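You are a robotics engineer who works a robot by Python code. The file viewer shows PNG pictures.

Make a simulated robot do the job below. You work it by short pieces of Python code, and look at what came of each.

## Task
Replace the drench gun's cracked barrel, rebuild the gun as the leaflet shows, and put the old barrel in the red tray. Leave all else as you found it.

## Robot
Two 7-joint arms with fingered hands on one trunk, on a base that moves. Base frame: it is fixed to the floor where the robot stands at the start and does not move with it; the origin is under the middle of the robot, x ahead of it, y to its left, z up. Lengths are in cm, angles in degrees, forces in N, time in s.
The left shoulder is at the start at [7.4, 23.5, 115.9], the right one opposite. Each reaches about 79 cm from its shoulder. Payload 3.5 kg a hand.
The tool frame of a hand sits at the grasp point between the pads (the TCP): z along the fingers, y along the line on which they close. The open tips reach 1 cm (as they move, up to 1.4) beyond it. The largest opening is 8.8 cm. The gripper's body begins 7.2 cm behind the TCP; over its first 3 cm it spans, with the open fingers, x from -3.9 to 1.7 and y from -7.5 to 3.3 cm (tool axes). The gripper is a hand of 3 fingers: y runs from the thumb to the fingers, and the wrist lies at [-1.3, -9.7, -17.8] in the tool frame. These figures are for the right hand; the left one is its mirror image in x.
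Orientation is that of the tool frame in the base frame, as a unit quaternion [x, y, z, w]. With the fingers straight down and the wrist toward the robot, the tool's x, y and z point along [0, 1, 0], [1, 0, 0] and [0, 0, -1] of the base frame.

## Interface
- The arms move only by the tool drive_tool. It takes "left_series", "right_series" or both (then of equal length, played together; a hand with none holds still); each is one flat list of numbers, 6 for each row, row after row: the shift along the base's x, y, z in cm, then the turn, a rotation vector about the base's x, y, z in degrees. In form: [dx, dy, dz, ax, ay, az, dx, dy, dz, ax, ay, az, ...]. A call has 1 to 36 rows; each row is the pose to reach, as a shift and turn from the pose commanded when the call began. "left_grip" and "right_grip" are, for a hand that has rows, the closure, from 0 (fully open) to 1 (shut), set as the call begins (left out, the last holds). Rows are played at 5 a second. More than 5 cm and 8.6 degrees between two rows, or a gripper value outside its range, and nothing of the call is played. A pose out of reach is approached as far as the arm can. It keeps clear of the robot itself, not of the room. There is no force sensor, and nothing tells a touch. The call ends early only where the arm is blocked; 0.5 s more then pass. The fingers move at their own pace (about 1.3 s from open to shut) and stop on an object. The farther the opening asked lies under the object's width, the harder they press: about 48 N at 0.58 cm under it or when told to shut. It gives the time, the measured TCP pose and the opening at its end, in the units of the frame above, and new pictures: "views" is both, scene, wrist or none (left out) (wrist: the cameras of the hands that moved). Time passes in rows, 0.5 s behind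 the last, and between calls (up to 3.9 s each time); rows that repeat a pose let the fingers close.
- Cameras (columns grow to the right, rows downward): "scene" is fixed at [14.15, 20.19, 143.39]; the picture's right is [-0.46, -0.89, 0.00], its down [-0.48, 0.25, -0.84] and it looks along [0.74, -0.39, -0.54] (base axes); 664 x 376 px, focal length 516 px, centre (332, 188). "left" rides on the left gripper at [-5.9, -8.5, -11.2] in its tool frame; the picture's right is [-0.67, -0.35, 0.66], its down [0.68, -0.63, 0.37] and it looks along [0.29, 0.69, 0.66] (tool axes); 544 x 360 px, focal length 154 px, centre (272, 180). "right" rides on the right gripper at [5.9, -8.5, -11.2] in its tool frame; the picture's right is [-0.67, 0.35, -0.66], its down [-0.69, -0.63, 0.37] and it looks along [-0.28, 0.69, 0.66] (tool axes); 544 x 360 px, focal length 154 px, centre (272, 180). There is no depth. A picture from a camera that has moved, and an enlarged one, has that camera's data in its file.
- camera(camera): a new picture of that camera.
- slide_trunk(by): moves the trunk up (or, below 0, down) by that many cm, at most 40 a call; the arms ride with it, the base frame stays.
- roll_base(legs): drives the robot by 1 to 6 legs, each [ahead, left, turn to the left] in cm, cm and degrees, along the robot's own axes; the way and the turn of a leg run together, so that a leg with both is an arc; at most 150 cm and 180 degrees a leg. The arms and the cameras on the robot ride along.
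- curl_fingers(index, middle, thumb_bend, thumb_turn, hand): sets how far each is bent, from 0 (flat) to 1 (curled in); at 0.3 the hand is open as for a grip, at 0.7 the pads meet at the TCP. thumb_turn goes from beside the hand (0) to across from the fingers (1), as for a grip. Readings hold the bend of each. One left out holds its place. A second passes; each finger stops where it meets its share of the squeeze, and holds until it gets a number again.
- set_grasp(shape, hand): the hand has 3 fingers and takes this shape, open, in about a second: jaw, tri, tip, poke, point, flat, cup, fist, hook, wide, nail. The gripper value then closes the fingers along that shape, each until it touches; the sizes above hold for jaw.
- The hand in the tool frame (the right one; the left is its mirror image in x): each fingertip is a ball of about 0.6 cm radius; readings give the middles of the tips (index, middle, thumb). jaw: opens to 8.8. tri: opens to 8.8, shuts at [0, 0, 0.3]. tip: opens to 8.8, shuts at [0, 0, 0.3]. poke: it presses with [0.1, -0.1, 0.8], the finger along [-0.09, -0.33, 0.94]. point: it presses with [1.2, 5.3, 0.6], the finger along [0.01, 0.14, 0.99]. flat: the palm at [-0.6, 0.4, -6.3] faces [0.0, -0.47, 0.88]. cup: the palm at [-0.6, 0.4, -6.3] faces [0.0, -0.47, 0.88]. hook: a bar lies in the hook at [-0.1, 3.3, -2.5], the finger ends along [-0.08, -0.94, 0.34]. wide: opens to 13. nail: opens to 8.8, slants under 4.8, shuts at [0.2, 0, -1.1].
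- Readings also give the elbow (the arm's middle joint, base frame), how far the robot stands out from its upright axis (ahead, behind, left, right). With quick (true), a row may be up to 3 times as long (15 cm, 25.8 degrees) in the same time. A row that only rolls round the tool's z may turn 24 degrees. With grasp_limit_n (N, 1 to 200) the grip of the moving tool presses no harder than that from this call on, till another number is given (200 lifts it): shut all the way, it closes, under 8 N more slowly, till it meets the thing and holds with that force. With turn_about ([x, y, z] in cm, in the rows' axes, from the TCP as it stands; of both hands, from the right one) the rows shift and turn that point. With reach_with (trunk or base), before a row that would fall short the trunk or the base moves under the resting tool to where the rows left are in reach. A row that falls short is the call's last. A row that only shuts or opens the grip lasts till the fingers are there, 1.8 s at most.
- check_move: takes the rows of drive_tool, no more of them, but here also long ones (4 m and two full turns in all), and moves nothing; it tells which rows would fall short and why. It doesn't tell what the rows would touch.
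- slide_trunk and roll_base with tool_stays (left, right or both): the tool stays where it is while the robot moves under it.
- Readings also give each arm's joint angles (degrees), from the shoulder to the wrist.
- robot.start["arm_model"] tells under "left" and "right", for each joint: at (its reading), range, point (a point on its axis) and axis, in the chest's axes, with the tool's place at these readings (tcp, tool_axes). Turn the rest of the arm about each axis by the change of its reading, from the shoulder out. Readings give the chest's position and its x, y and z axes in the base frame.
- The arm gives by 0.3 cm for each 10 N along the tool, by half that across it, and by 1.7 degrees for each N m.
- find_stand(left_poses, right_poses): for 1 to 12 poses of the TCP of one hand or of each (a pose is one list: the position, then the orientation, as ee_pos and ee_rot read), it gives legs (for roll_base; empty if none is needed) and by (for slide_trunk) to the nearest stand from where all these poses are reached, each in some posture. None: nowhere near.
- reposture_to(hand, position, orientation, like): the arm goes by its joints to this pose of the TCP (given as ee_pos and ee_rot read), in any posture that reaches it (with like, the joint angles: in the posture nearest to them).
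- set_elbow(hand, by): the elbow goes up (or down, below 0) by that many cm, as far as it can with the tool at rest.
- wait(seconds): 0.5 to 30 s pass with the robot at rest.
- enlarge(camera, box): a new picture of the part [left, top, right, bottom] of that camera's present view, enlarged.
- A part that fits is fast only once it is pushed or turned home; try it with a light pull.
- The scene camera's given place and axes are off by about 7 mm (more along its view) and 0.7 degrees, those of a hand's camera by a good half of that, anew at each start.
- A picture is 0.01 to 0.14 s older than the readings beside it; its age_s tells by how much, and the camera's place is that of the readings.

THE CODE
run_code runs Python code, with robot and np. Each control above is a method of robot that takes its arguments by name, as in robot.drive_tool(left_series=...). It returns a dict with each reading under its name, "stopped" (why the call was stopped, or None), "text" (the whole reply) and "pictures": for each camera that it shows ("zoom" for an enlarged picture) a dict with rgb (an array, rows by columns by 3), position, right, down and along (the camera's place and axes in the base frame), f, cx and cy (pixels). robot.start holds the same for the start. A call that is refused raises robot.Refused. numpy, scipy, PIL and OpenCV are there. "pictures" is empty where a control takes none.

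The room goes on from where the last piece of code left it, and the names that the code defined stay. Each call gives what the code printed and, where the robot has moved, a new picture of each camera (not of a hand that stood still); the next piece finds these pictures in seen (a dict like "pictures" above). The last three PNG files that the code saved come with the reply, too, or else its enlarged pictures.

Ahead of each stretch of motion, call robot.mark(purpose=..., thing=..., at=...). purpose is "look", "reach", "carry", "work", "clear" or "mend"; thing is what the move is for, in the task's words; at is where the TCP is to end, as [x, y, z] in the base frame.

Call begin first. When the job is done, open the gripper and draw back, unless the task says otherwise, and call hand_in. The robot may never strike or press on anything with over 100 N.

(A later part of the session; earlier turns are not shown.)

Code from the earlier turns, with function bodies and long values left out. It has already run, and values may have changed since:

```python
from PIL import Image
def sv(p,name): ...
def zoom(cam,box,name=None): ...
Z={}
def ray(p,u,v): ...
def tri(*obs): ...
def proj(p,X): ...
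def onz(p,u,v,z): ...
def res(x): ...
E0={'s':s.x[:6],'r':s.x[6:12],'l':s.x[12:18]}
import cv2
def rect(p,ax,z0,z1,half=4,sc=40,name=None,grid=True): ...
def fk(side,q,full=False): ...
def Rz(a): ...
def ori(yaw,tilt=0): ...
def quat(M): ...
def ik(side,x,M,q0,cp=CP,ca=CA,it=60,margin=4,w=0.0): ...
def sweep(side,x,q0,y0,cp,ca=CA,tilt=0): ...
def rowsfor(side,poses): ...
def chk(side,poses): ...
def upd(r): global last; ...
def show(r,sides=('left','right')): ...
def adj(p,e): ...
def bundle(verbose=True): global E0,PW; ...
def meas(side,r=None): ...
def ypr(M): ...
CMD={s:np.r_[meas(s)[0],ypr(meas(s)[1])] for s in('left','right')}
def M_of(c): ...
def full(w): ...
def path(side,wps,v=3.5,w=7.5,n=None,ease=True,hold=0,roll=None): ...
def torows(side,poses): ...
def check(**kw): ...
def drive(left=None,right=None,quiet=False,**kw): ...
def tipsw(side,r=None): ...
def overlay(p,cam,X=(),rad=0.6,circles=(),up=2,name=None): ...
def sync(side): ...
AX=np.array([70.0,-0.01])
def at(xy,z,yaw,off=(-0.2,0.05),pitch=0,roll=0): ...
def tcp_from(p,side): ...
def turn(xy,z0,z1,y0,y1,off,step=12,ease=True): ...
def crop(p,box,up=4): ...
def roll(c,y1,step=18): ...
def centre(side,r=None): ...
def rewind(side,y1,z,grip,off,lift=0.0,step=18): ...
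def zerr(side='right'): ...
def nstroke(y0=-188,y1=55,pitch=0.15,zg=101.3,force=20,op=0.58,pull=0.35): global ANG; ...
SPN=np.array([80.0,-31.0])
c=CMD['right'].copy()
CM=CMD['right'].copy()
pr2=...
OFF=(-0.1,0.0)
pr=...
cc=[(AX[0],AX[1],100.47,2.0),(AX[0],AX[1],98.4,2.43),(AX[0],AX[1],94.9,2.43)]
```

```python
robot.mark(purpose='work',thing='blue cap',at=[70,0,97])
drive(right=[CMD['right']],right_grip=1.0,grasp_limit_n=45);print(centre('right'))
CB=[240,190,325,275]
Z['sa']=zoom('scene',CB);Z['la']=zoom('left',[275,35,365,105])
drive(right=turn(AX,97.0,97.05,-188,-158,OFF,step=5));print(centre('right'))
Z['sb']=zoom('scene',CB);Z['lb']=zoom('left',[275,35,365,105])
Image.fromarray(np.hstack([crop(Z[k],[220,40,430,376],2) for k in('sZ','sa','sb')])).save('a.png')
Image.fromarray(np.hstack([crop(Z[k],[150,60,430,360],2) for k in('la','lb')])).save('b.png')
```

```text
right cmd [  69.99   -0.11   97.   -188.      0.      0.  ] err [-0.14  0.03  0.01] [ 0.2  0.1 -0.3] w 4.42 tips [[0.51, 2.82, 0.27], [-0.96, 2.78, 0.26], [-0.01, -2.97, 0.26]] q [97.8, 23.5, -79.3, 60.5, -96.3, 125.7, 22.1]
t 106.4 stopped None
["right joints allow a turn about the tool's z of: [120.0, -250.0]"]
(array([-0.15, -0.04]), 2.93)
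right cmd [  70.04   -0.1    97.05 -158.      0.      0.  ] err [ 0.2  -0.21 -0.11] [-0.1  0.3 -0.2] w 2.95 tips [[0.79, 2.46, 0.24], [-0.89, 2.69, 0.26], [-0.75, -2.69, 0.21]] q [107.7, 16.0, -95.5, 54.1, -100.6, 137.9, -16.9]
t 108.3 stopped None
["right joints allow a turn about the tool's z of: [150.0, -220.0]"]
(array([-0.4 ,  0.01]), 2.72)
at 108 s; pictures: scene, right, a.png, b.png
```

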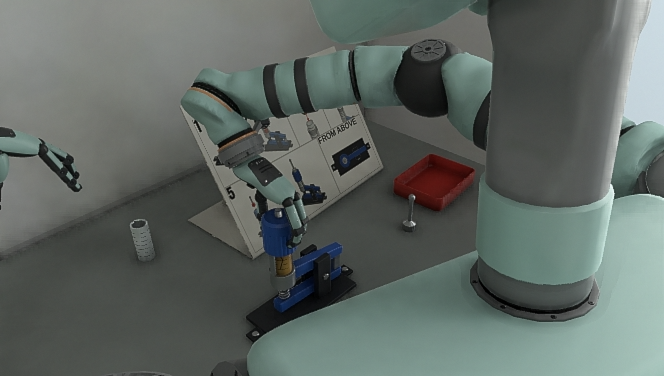

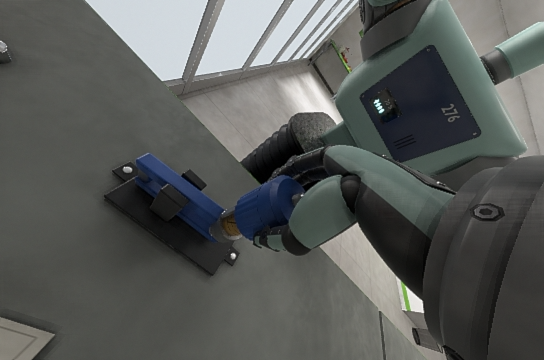

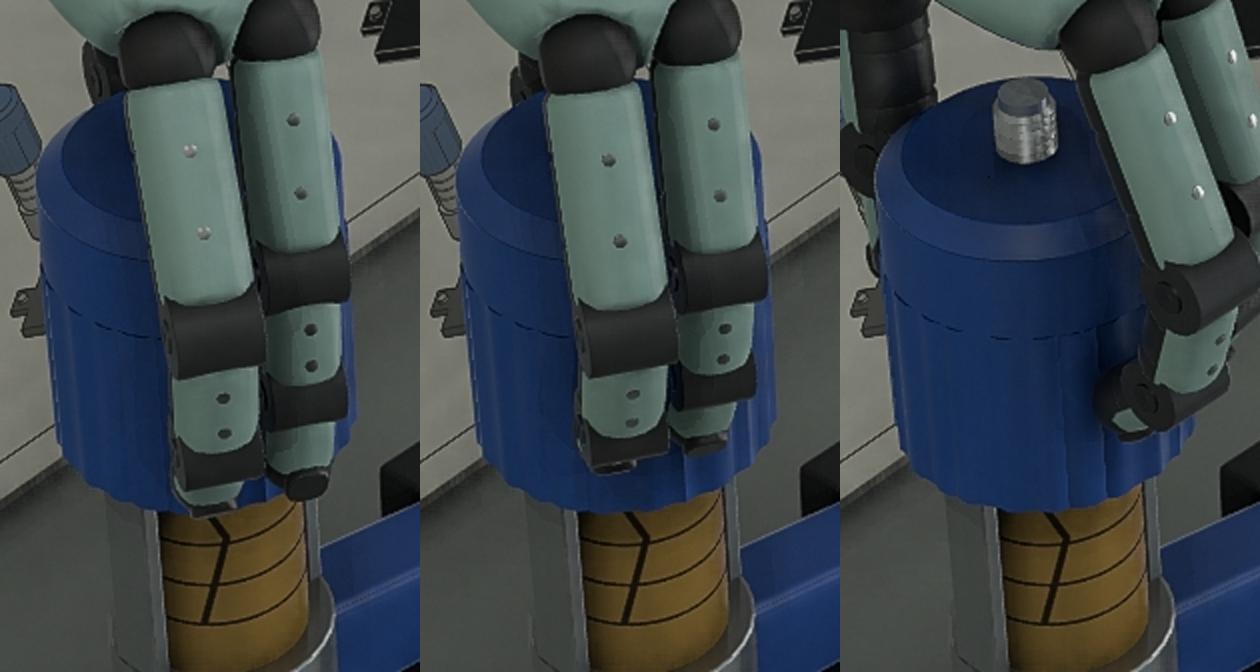

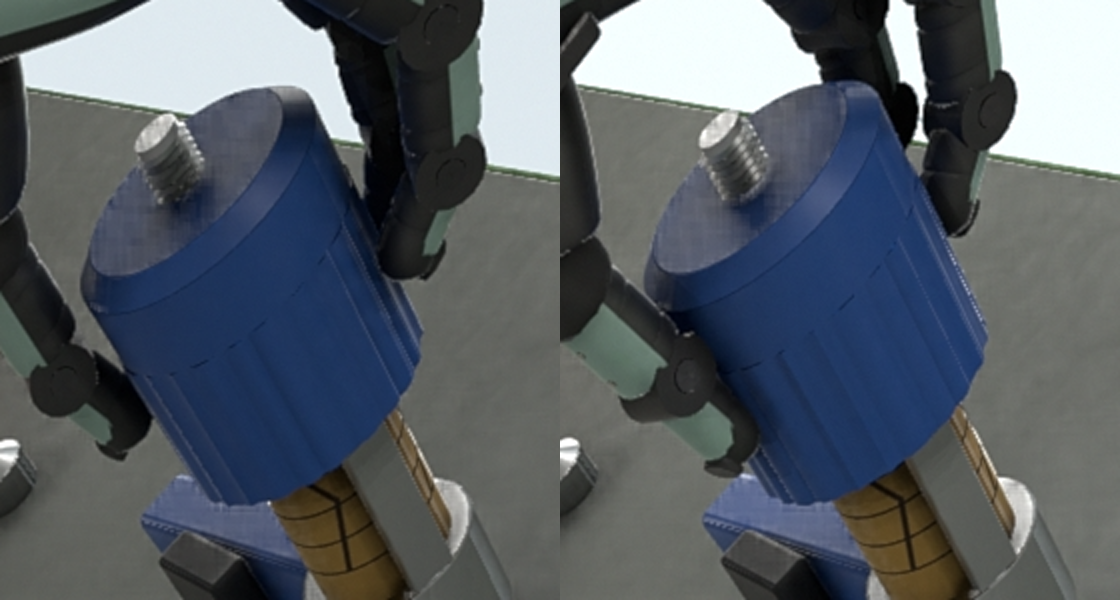

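```python
pr=turn(AX,97.1,97.45,-158,55,(-0.25,0),step=8.3)
if check(right=pr):
    drive(right=pr,right_grip=1.0,grasp_limit_n=22);print(centre('right'),zerr())
CANG=243
Z['sc']=zoom('scene',CB);Z['lc']=zoom('left',[275,35,365,105],'b.png')
Image.fromarray(np.hstack([crop(Z[k],[220,40,430,376],2) for k in('sZ','sb','sc')])).save('a.png')
```

```text
['every row is in reach']
right cmd [69.8   0.13 97.45 55.    0.    0.  ] err [ 0.05 -0.03 -0.36] [-0.1  0.1  0.1] w 3.65 tips [[0.41, 2.66, 0.3], [-0.89, 2.69, 0.26], [0.1, -2.81, 0.24]] q [117.0, 49.9, -106.3, 113.9, -111.9, 35.3, -144.4]
t 114.0 stopped None
["right joints allow a turn about the tool's z of: [350.0, 0.0]"]
(array([-0.3 , -0.04]), 2.8) -0.28
at 114 s; pictures: scene, right, b.png, a.png
```

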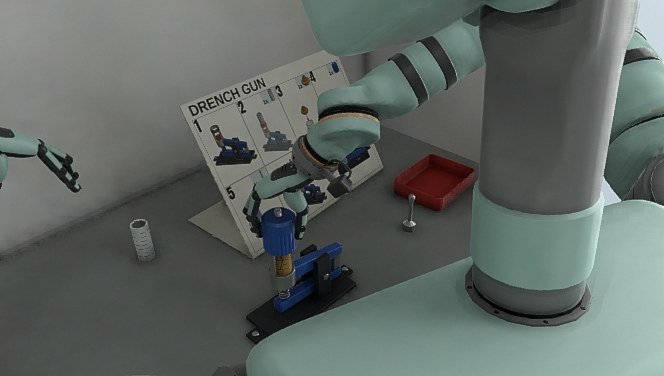

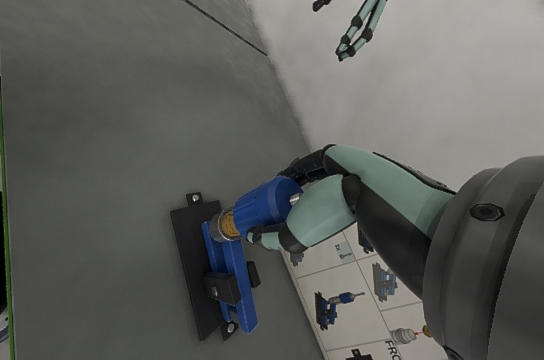

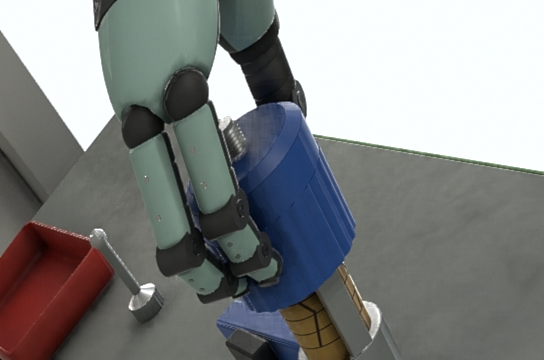

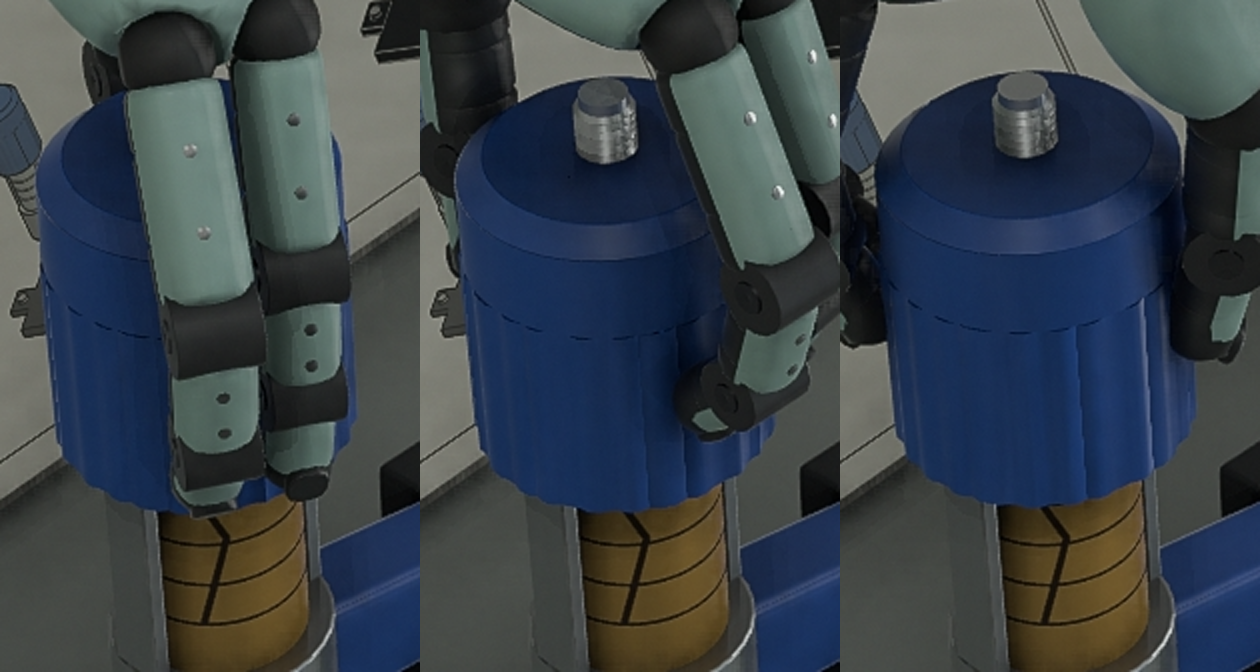

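```python
def shift(pa,pb,box,rng=60):
    a=cv2.cvtColor(pa['rgb'],cv2.COLOR_RGB2GRAY).astype(np.float32);b=cv2.cvtColor(pb['rgb'],cv2.COLOR_RGB2GRAY).astype(np.float32)
    x0,y0,x1,y1=box;t=a[y0:y1,x0:x1];X0=max(0,x0-15);Y0=max(0,y0-rng);w=b[Y0:y1+rng,X0:x1+15]
    m=cv2.matchTemplate(w,t,cv2.TM_CCOEFF_NORMED);_,v,_,(i,j)=cv2.minMaxLoc(m)
    def sub(l,c,r): return 0.5*(l-r)/(l-2*c+r)
    di=sub(*m[j,i-1:i+2]) if 0<i<m.shape[1]-1 else 0;dj=sub(*m[j-1:j+2,i]) if 0<j<m.shape[0]-1 else 0
    return round(float(X0+i+di-x0),2),round(float(Y0+j+dj-y0),2),round(v,2)
SPB=(290,70,336,128)
def caprise():
    Z['scur']=zoom('scene',CB);s=shift(Z['sc'],Z['scur'],SPB);return round(0.13-s[1]/25.6,3),s
print(shift(Z['sb'],Z['sc'],SPB))
def cstroke(y0=-188,y1=55,pitch=0.2,zg=97.0,force=22,op=0.27,pull=0.3):
    global CANG
    z=zg+pitch*CANG/360
    drive(right=rewind('right',y0,z,op,(-0.05,0.0),step=20),right_grip=op,quiet=True)
    drive(right=[CMD['right']],right_grip=1.0,grasp_limit_n=force,quiet=True);c_,r_=centre('right');print(c_,r_)
    if abs(c_[0]+0.1)>0.6: return False
    c1=at(AX,z+pull+pitch*(y1-y0)/360,y0+10,(0,0))
    drive(right=[at(AX,z+0.2,y0+3,(-0.05,0)),c1]+roll(c1,y1,14));CANG+=y1-y0
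    return True
for i in range(2):
    if not cstroke(): break
    h,s_=caprise();print('ANG',CANG,'rise',h,'thread',round(0.2*CANG/360,3),s_,centre('right'),zerr())
    if h>0.2*CANG/360+0.13 or s_[2]<0.7: break
Image.fromarray(np.hstack([crop(Z[k],[220,40,430,376],2) for k in('sZ','sc','scur')])).save('a.png')
```

```text
(-0.19, -2.97, 0.92)
["right joints allow a turn about the tool's z of: [120.0, -250.0]"]
["right joints allow a turn about the tool's z of: [120.0, -250.0]"]
[-0.45 -0.1 ] 2.87
right cmd [70.   -0.01 97.57 55.    0.    0.  ] err [-0.07  0.05 -0.22] [-0.3 -0.1 -0. ] w 3.66 tips [[0.6, 2.6, 0.37], [-1.03, 2.6, 0.38], [-0.09, -2.76, 0.29]] q [116.7, 49.4, -107.0, 113.3, -112.1, 34.6, -144.1]
t 123.5 stopped None
["right joints allow a turn about the tool's z of: [350.0, 0.0]"]
ANG 486 rise 0.256 thread 0.27 (-0.25, -3.22, 0.96) (array([-0.21, -0.02]), 2.74) -0.22
["right joints allow a turn about the tool's z of: [120.0, -250.0]"]
["right joints allow a turn about the tool's z of: [120.0, -250.0]"]
[-0.14  0.01] 2.85
right cmd [70.   -0.01 97.7  55.    0.    0.  ] err [-0.08  0.16 -0.12] [-0.3 -0.   0.1] w 3.76 tips [[0.55, 2.67, 0.37], [-1.01, 2.73, 0.36], [0.01, -2.78, 0.2]] q [116.9, 50.1, -105.8, 113.7, -111.3, 35.9, -145.6]
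t 132.7 stopped None
["right joints allow a turn about the tool's z of: [350.0, -10.0]"]
ANG 729 rise 0.384 thread 0.405 (-0.38, -6.5, 0.93) (array([-0.33,  0.01]), 2.81) -0.13
at 133 s; pictures: scene, right, a.png
```

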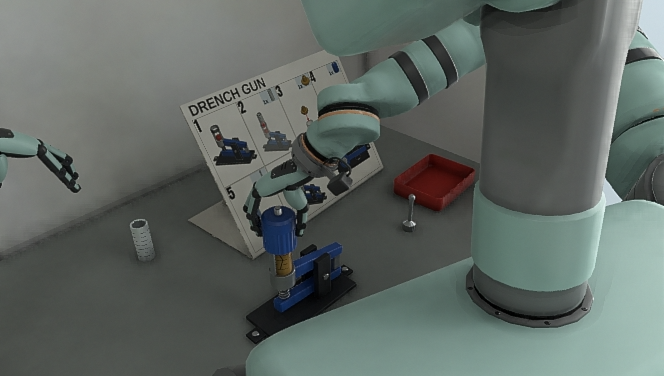

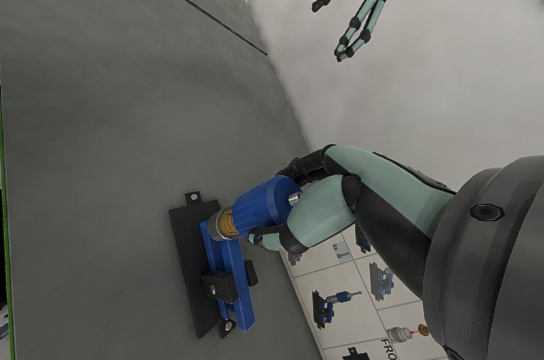

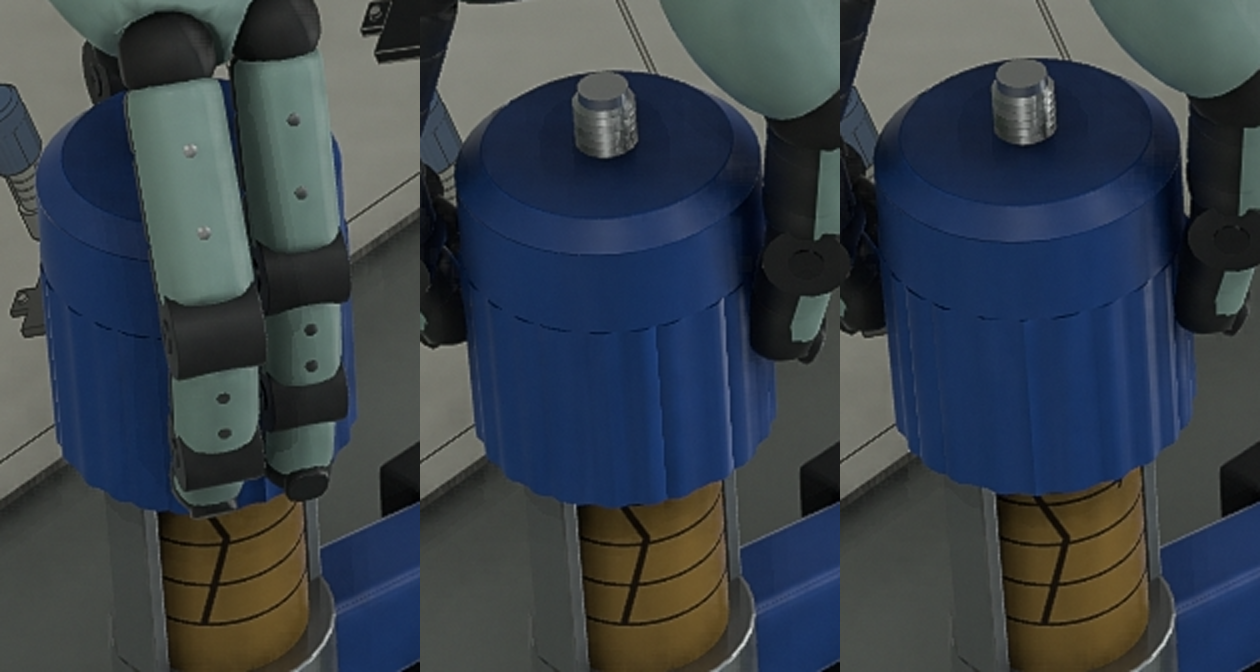

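```python
for y1 in(55,-25):
    if not cstroke(y1=y1,pull=0.38): break
    h,s_=caprise();print('ANG',CANG,'rise',h,'thread',round(0.19*CANG/360,3),s_,centre('right'),zerr())
    if h>0.19*CANG/360+0.13 or s_[2]<0.7: break
Image.fromarray(np.hstack([crop(Z[k],[220,40,430,376],2) for k in('sZ','sc','scur')])).save('a.png')
Z['ld']=zoom('left',[275,35,365,105],'b.png')
```

```text
["right joints allow a turn about the tool's z of: [120.0, -250.0]"]
["right joints allow a turn about the tool's z of: [120.0, -250.0]"]
[-0.01 -0.09] 2.83
right cmd [70.   -0.01 97.92 55.    0.    0.  ] err [ 0.07 -0.02 -0.2 ] [-0.1 -0.3 -0. ] w 3.64 tips [[0.6, 2.71, 0.33], [-0.91, 2.6, 0.26], [-0.15, -2.86, 0.15]] q [116.7, 50.7, -104.9, 114.2, -112.3, 36.7, -145.2]
t 142.1 stopped None
["right joints allow a turn about the tool's z of: [350.0, -10.0]"]
ANG 972 rise 0.512 thread 0.513 (-0.76, -9.77, 0.95) (array([ 0.04, -0.05]), 2.82) -0.18
["right joints allow a turn about the tool's z of: [120.0, -250.0]"]
["right joints allow a turn about the tool's z of: [120.0, -250.0]"]
[-0.24 -0.22] 3.09
right cmd [ 70.    -0.01  98.01 -25.     0.     0.  ] err [-0.04  0.04  0.05] [-0.2  0.3 -0. ] w 3.73 tips [[0.51, 2.57, 0.28], [-0.94, 2.71, 0.36], [-0.25, -2.96, 0.21]] q [123.6, 30.0, -104.1, 107.8, -129.8, 94.9, -79.7]
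t 150.3 stopped None
["right joints allow a turn about the tool's z of: [280.0, -90.0]"]
ANG 1135 rise -0.544 thread 0.599 (-15.0, 17.26, 0.36) (array([-0.48, -0.11]), 2.86) 0.08
at 150 s; pictures: scene, right, a.png, b.png
```

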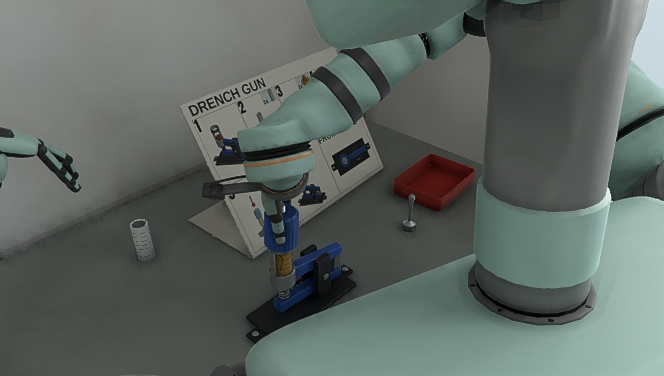

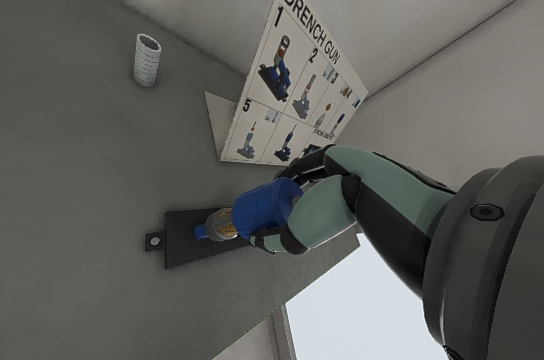

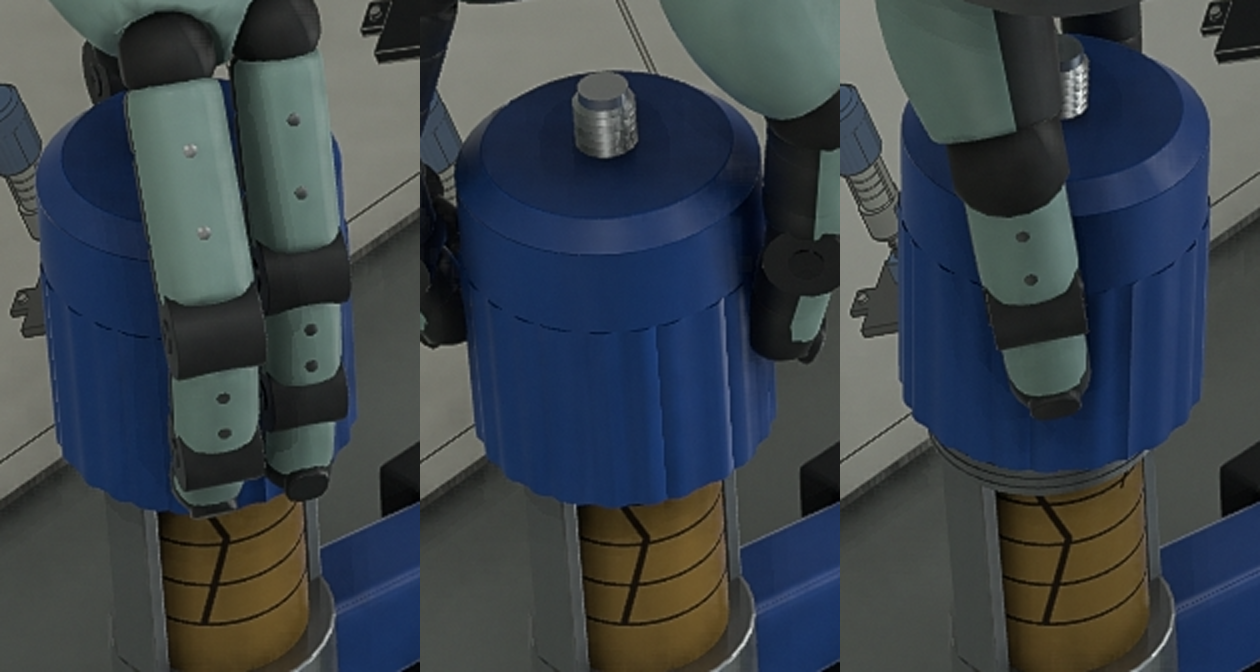

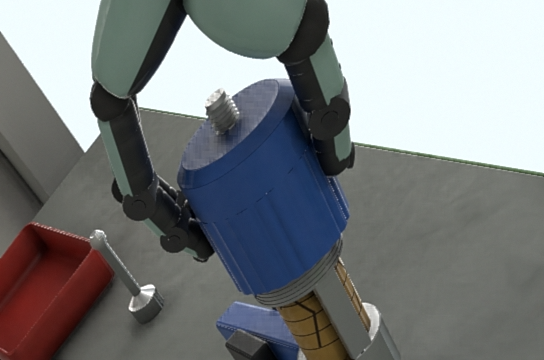

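```python
a=rect(adj(Z['scur'],E0['s']),AX,92,104,sc=55);b_=rect(adj(Z['ld'],E0['l']),AX,92,104,sc=55)
c_=rect(adj(Z['lb'],E0['l']),AX,92,104,sc=55)
Image.fromarray(np.hstack([a,b_,c_])).save('a.png')
print(Z['ld']['position'])
```

```text
[ 70.36  34.95 117.33]
at 150 s; pictures: a.png
```

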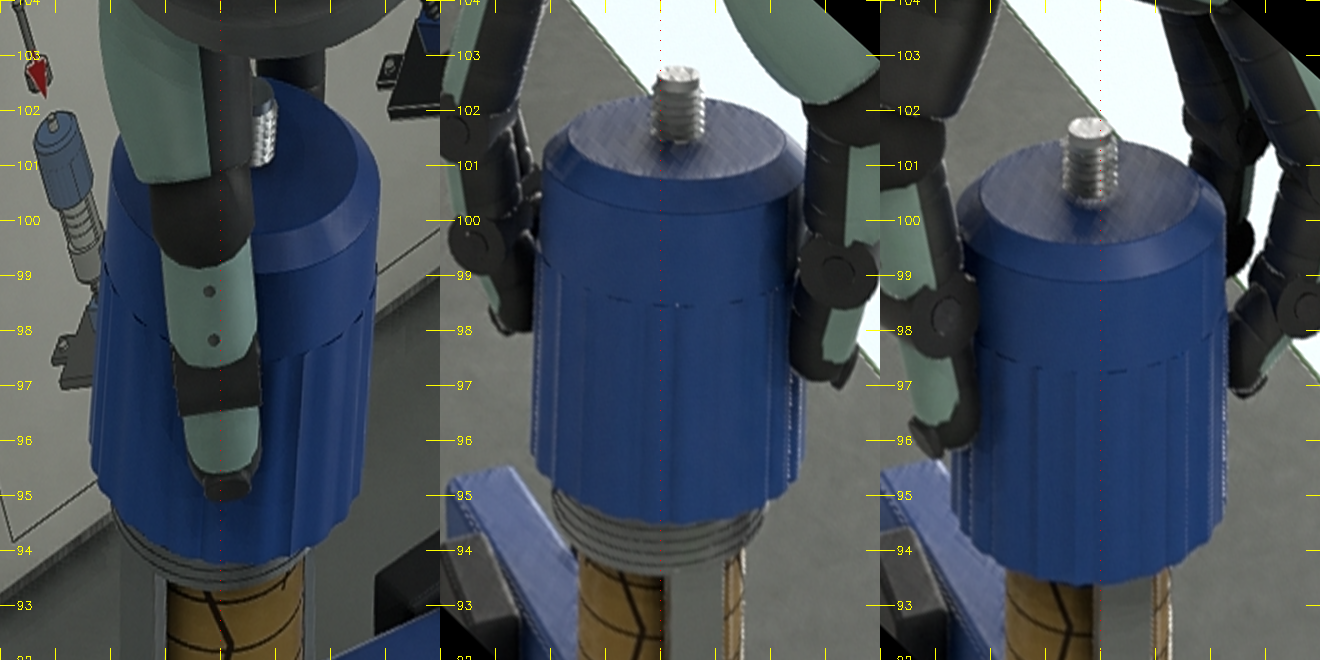

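```python
OFF=(-0.25,0.0)
pr=[at(AX,98.3,-25,(-0.12,0),roll=-2.2),at(AX,98.8,-25,OFF,roll=-4.4),at(AX,99.8,-25,OFF,roll=-4.4),at(AX,101.2,-25,OFF,roll=-4.4),at(AX,102.8,-25,OFF,roll=-4.4),at(AX,104.2,-25,OFF,roll=-4.4),at(AX,105,-25,OFF,roll=-4.4)]
robot.mark(purpose='carry',thing='blue cap',at=[81,-21,82.7])
drive(right=pr);print(centre('right'))
Z['se']=zoom('scene',[240,165,325,265],'a.png');Z['le']=zoom('left',[270,15,365,105],'b.png');Z['re']=zoom('right',[170,165,310,265],'c.png')
```

```text
right cmd [ 70.11   0.22 104.98 -25.     0.    -4.4 ] err [-0.03 -0.1  -0.13] [-0.   0.4 -0.1] w 3.73 tips [[0.51, 2.58, 0.28], [-0.86, 2.51, 0.38], [0.05, -3.06, 0.33]] q [131.8, 31.6, -101.6, 102.8, -120.8, 100.6, -93.5]
t 152.7 stopped None
["right joints allow a turn about the tool's z of: [270.0, -80.0]"]
(array([-0.03, -0.21]), 2.85)
at 153 s; pictures: scene, right, a.png, b.png, c.png
```

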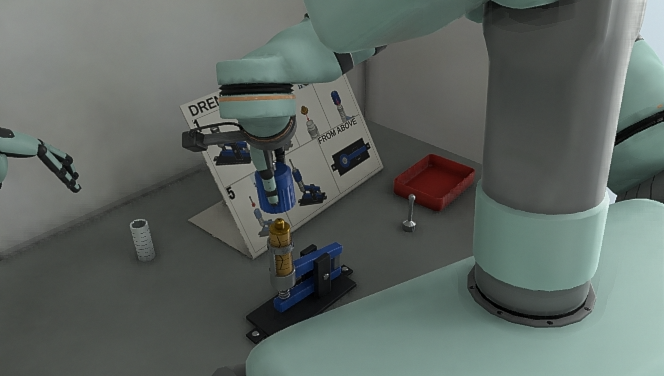

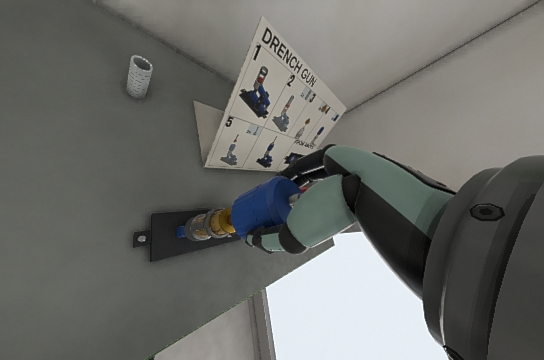

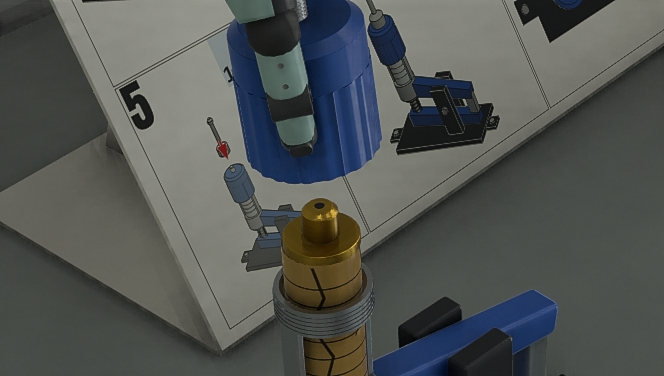

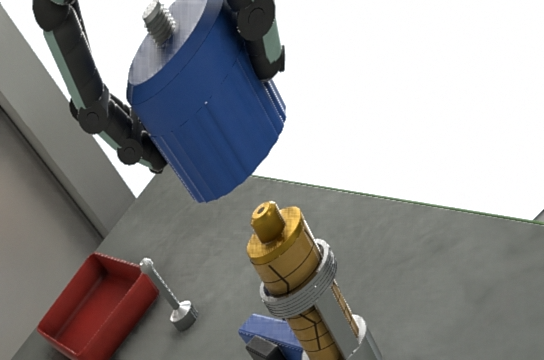

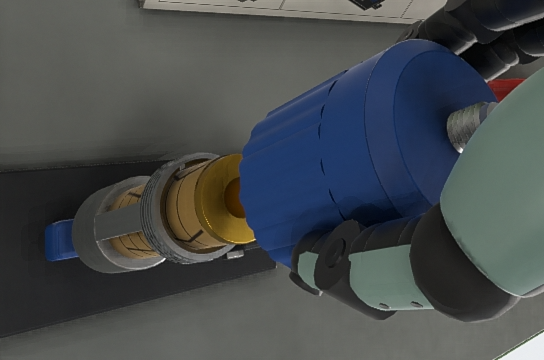

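```python
a=rect(adj(Z['se'],E0['s']),AX,93,110,sc=50);b_=rect(adj(Z['le'],E0['l']),AX,93,110,sc=50)
Image.fromarray(np.hstack([a,b_])).save('a.png')
Z['sf']=zoom('scene',[250,210,312,272]);Z['lf']=zoom('left',[300,55,360,115])
a=rect(adj(Z['sf'],E0['s']),AX,92,102,half=3,sc=90);b_=rect(adj(Z['lf'],E0['l']),AX,92,102,half=3,sc=90)
Image.fromarray(np.hstack([a,b_])).save('b.png')
```

```text
at 153 s; pictures: a.png, b.png
```

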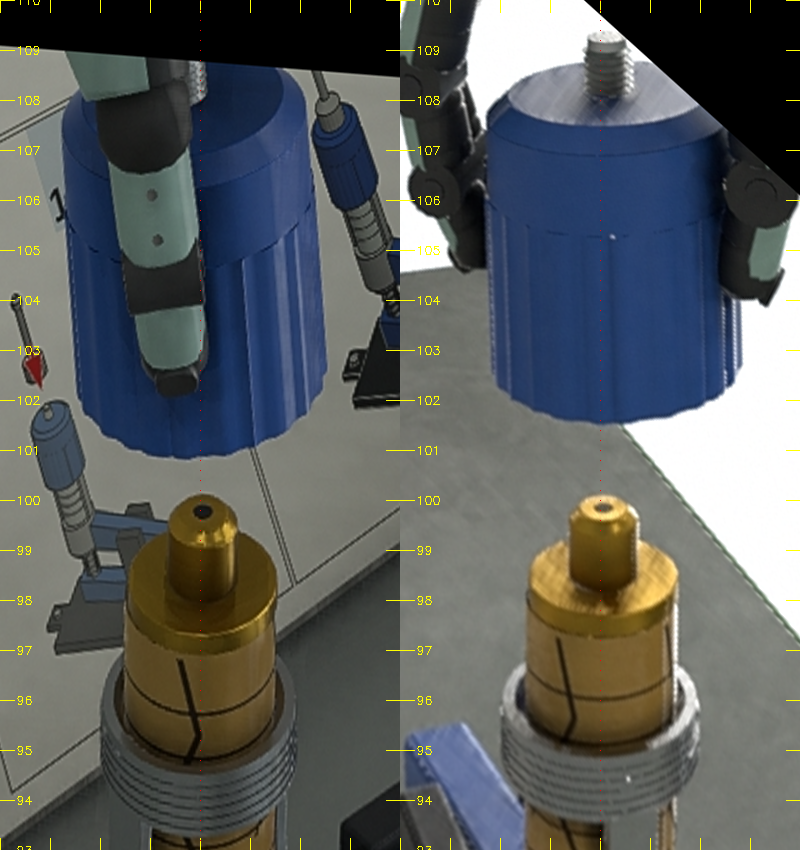

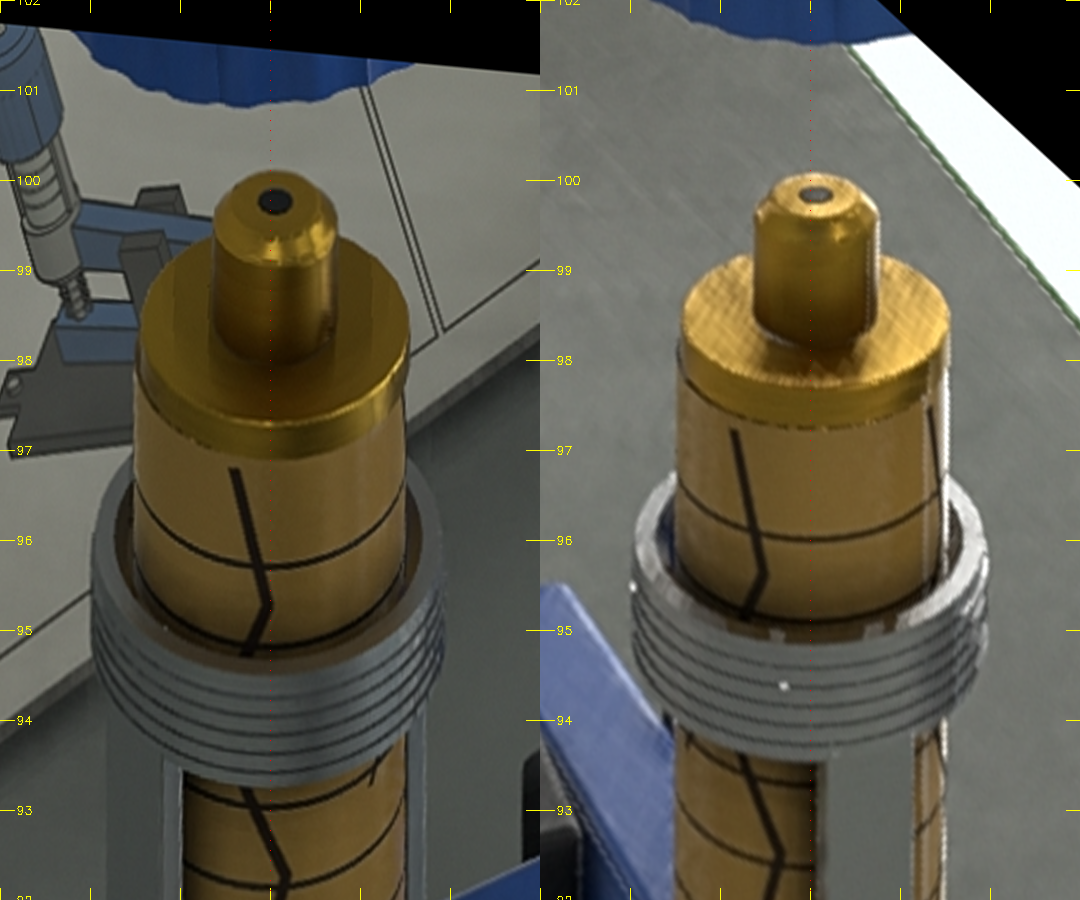

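```python
SPC=np.array([82.0,-22.3]);OFFC=(-0.15,-0.2)
pr=path('right',[[73.5,-8,104.3,-14,0,-2],[80.5,-20,93.5,3,0,0],at(SPC,86.5,8,OFFC),at(SPC,83.2,8,OFFC)],v=3.0)
pr+= [at(SPC,82.85,8,OFFC),at(SPC,82.6,8,OFFC)]
if check(right=pr):
    robot.mark(purpose='carry',thing='blue cap',at=[82,-22.3,82.7])
    drive(right=pr);print(centre('right'),zerr())
Z['sg']=zoom('scene',[325,170,425,260],'a.png');Z['rg']=zoom('right',[170,165,310,265],'b.png');Z['lg']=zoom('left',[280,65,360,135],'c.png')
```

```text
['every row is in reach']
right cmd [ 82.18 -22.12  82.6    8.     0.     0.  ] err [ 0.02 -0.01  0.1 ] [ 0.  0. -0.] w 3.72 tips [[0.51, 2.58, 0.28], [-0.86, 2.51, 0.38], [0.04, -2.98, 0.2]] q [90.6, 59.5, -107.9, 94.5, -143.4, 40.1, -112.0]
t 156.2 stopped None
["right joints allow a turn about the tool's z of: [130.0, -20.0]"]
(array([-0.04, -0.17]), 2.81) 0.08
at 156 s; pictures: scene, right, a.png, b.png, c.png
```

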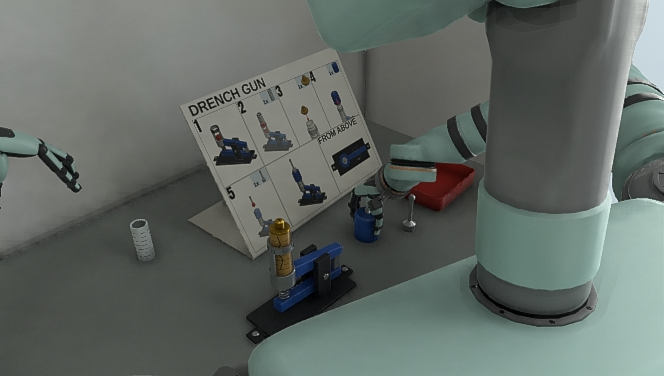

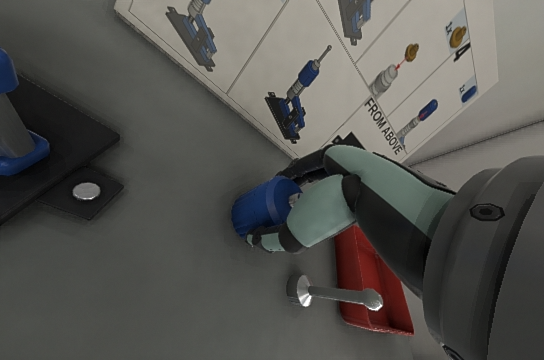

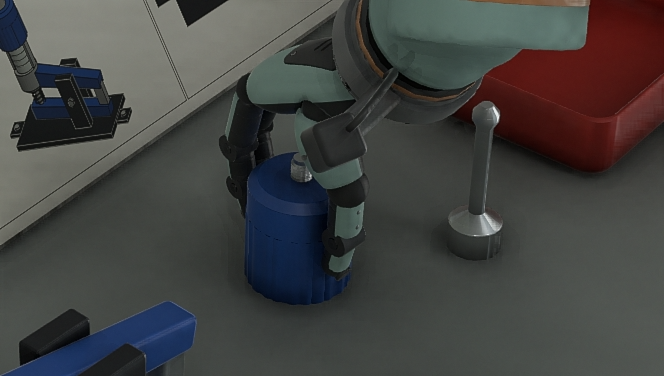

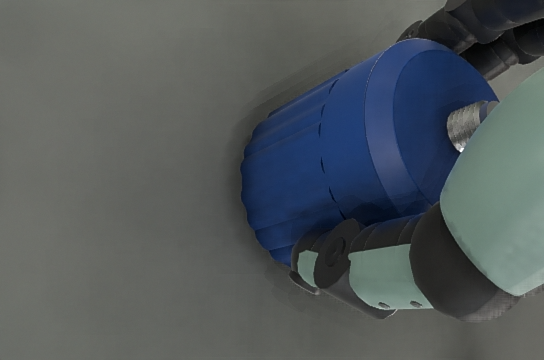

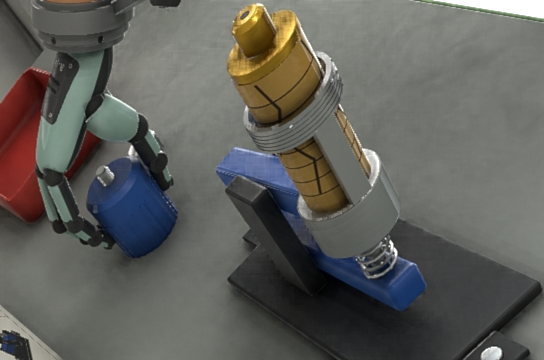

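```python
print(tri((adj(Z['sg'],E0['s']),303,160),(adj(Z['lg'],E0['l']),103,173)))
def chain(side,*parts):
    keep=CMD[side].copy();out=[]
    for f in parts:
        out+=f() if callable(f) else list(f);CMD[side]=np.array(out[-1],float)
    CMD[side]=keep;return out
c=CMD['right'].copy()
pr=chain('right',[c-[0,0,0.05,0,0,0],c,c+[0,0,1.2,0,0,0]],lambda:path('right',[c+[0,0,7,0,0,0]],v=3.0,ease=False))
robot.mark(purpose='clear',thing='blue cap',at=[82,-22.3,89.6])
drive(right=pr,right_grip=0.27,quiet=True)
OFF=(-0.17,0.0)
pr=path('right',[[80,-18.5,96,3],[73.5,-7,103,-13],at(AX,102.6,-20,OFF),at(AX,99.6,-20,OFF)],v=3.0)
if check(right=pr):
    robot.mark(purpose='reach',thing='brass valve',at=[70,0,99.1])
    drive(right=pr,right_grip=0.7)
vc=[(AX[0],AX[1],98.42,1.5),(AX[0],AX[1],99.55,0.69)]
Z['sh']=zoom('scene',[250,200,312,262]);Z['lh']=zoom('left',[295,45,355,105]);Z['rh']=zoom('right',[225,170,305,250])
overlay(Z['sh'],'s',list(tipsw('right')),circles=vc,name='a.png');overlay(Z['lh'],'l',list(tipsw('right')),circles=vc,name='b.png');overlay(Z['rh'],'r',list(tipsw('right')),circles=vc,name='c.png');
```

```text
(array([ 82.1 , -22.47,  86.79]), [0.07, 0.07])
["right joints allow a turn about the tool's z of: [140.0, -20.0]"]
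['every row is in reach']
right cmd [ 70.06   0.15  99.6  -20.     0.     0.  ] err [-0.03  0.08 -0.01] [ 0.1  0.2 -0.1] w 2.31 tips [[0.5, 1.92, 0.37], [-0.8, 1.87, 0.38], [0.0, -1.91, 0.31]] q [125.8, 32.8, -102.8, 109.7, -128.8, 92.8, -83.7]
t 162.8 stopped None
["right joints allow a turn about the tool's z of: [290.0, -80.0]"]
at 163 s; pictures: scene, right, a.png, b.png, c.png
```

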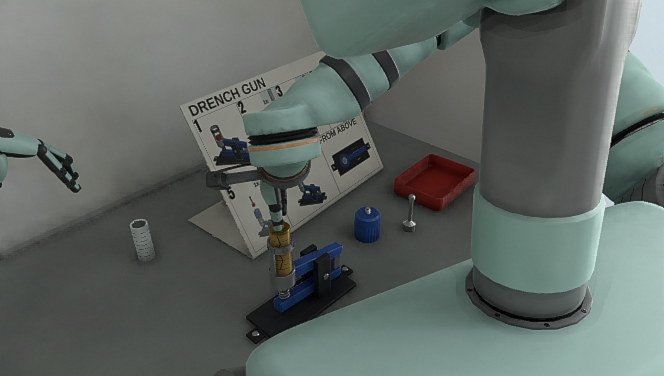

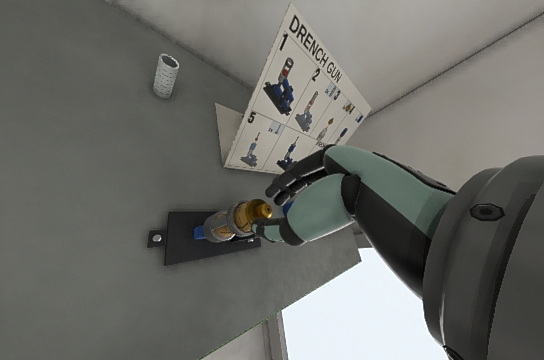

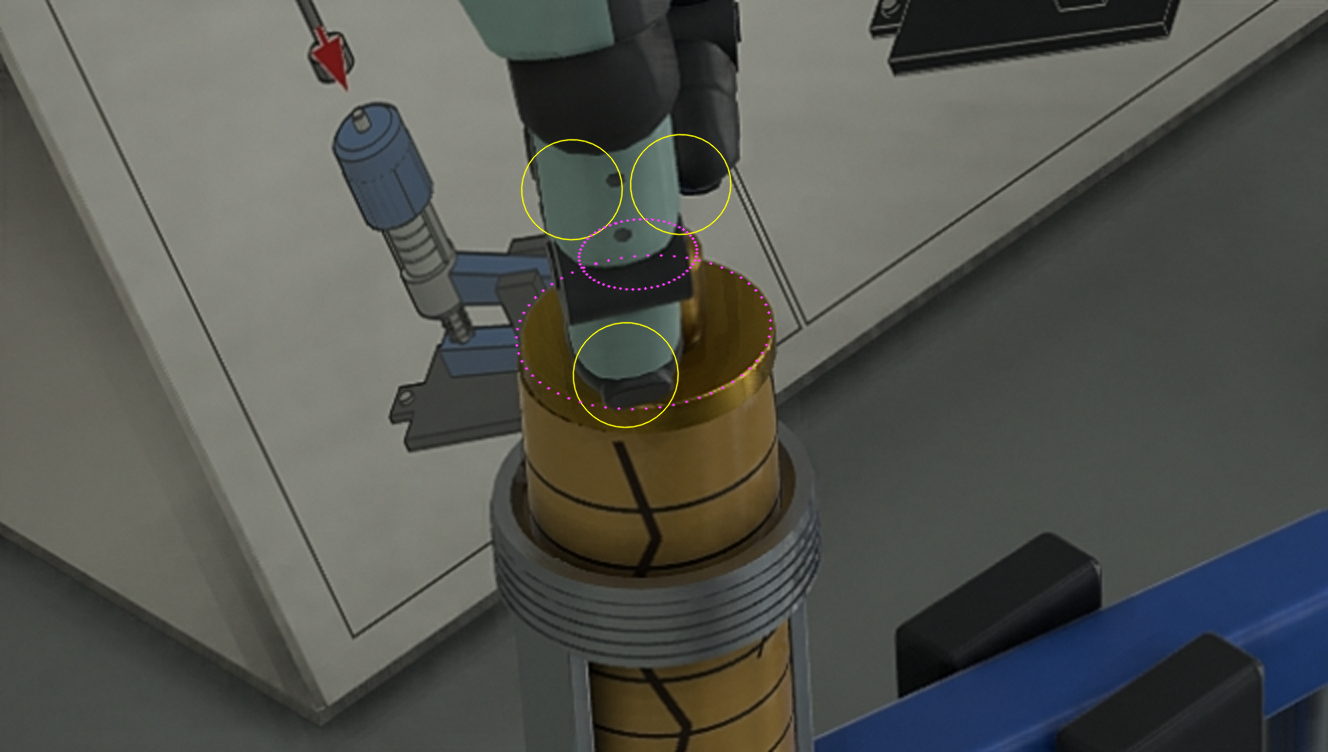

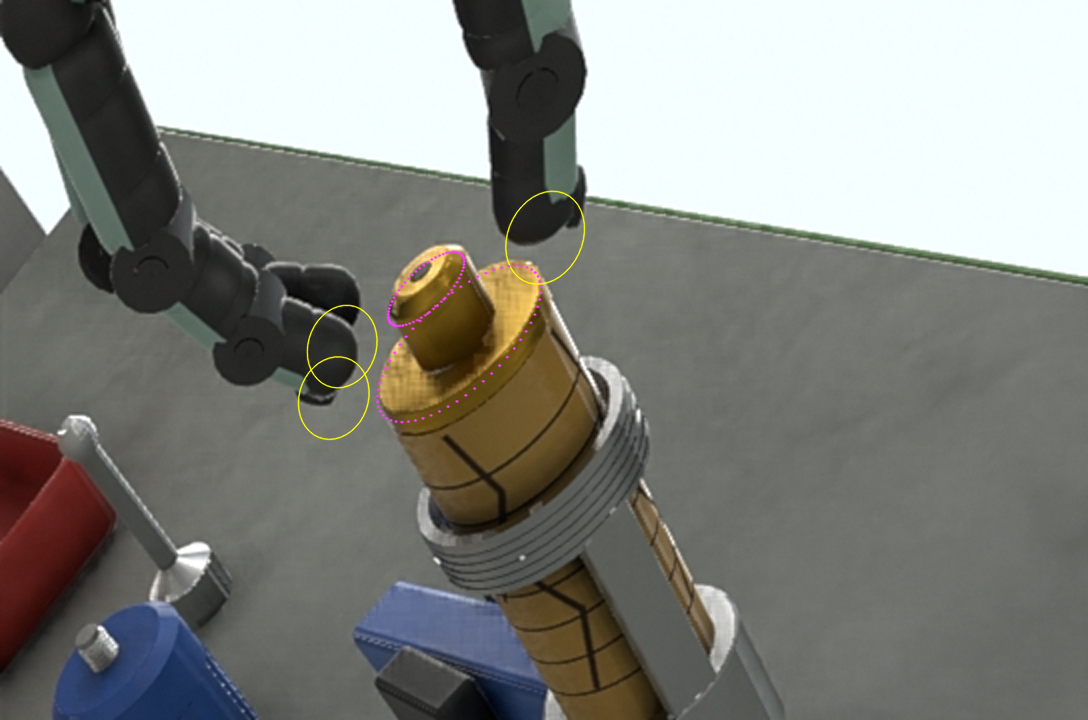

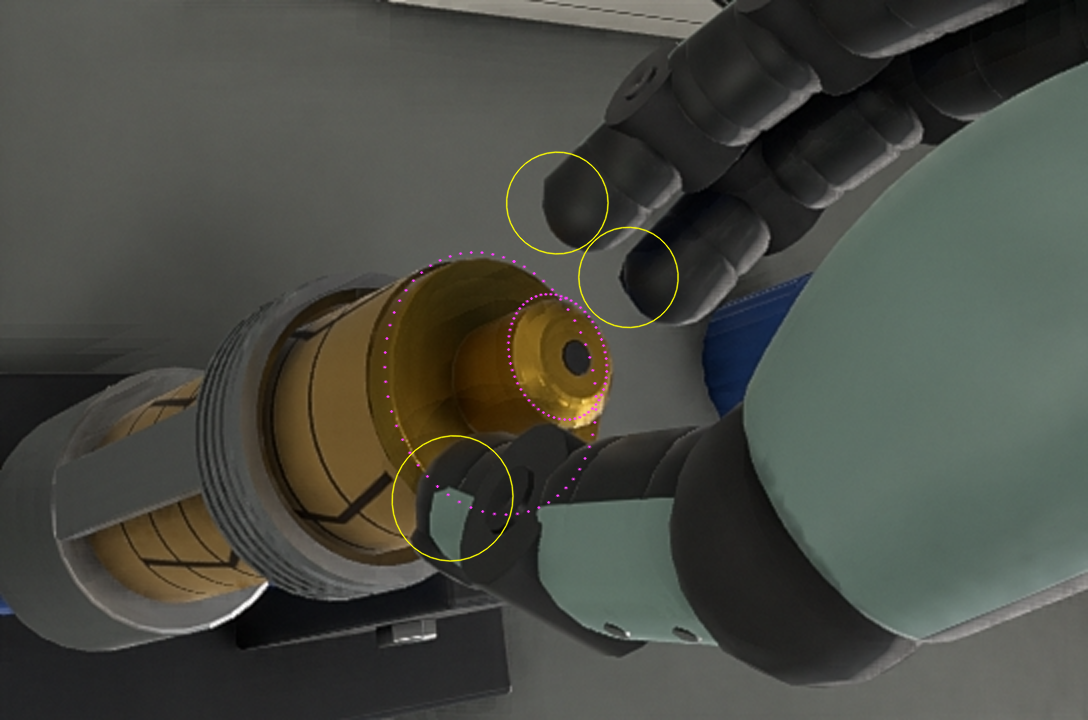

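```python
VX=np.array([69.96,-0.06])
c=at(VX,99.03,-20,OFF)
drive(right=[c],quiet=True)
drive(right=[c],right_grip=1.0,grasp_limit_n=9);print(centre('right'))
Z['si']=zoom('scene',[250,200,312,262],'a.png');Z['li']=zoom('left',[295,45,355,105],'b.png');Z['ri']=zoom('right',[225,170,305,250],'c.png')
```

```text
["right joints allow a turn about the tool's z of: [290.0, -80.0]"]
right cmd [ 70.02   0.1   99.03 -20.     0.     0.  ] err [-0.03 -0.03 -0.01] [ 0.1  0.2 -0.1] w 0.55 tips [[0.48, 0.93, 0.43], [-0.84, 0.85, 0.35], [0.01, -1.13, 0.23]] q [125.3, 32.6, -103.2, 109.8, -129.4, 92.5, -83.0]
t 164.5 stopped None
["right joints allow a turn about the tool's z of: [290.0, -80.0]"]
(array([-0.13, -0.02]), 1.12)
at 164 s; pictures: scene, right, a.png, b.png, c.png
```

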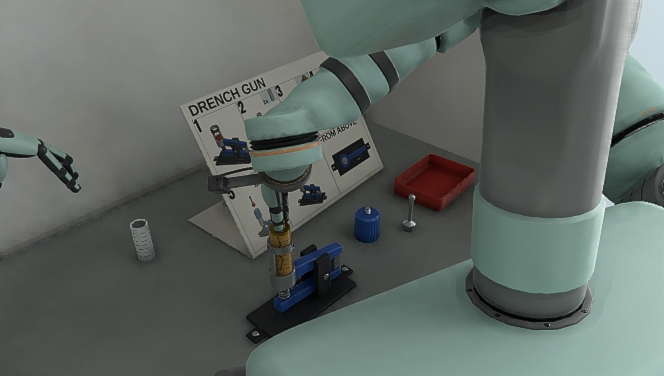

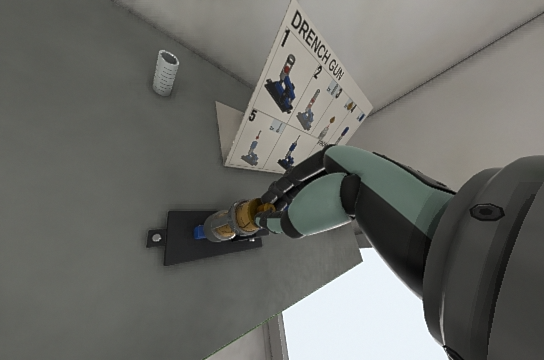

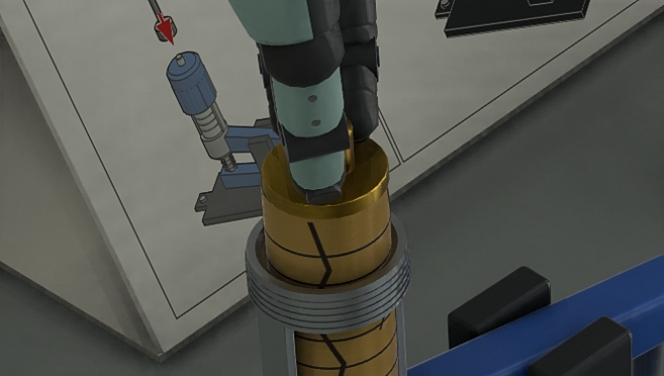

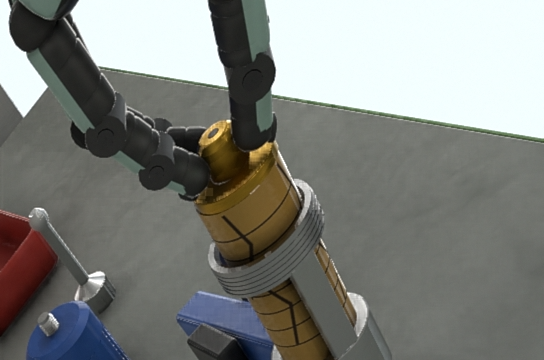

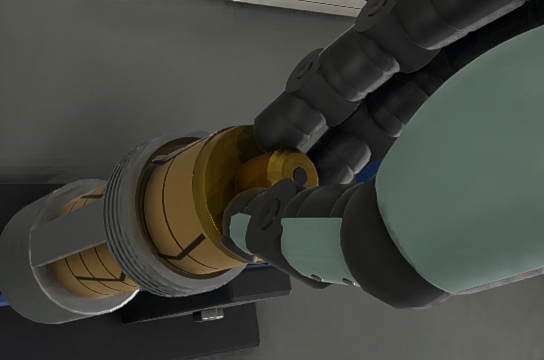

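```python
robot.mark(purpose='carry',thing='brass valve',at=[72,-26,82.5])
c=CMD['right'].copy()
drive(right=[c+[0,0,d,0,0,0] for d in(0.15,0.45,1.0,1.8,2.6,3.0)]);print(centre('right'))
Z['sj']=zoom('scene',[250,190,312,252]);Z['lj']=zoom('left',[290,35,350,95]);Z['rj']=zoom('right',[225,170,305,250],'c.png')
a=rect(adj(Z['sj'],E0['s']),AX,95,104,half=3,sc=90);b_=rect(adj(Z['lj'],E0['l']),AX,95,104,half=3,sc=90)
Image.fromarray(np.hstack([a,b_])).save('b.png')
```

```text
right cmd [ 70.02   0.1  102.03 -20.     0.     0.  ] err [ 0.1   0.15 -0.03] [ 0.1  0.2 -0.1] w 0.59 tips [[0.48, 0.76, 0.32], [-0.86, 0.92, 0.36], [0.03, -0.95, 0.28]] q [128.3, 34.4, -101.7, 109.2, -126.0, 93.5, -86.8]
t 166.1 stopped None
["right joints allow a turn about the tool's z of: [270.0, -80.0]"]
(array([-0.28,  0.05]), 1.05)
at 166 s; pictures: scene, right, c.png, b.png
```

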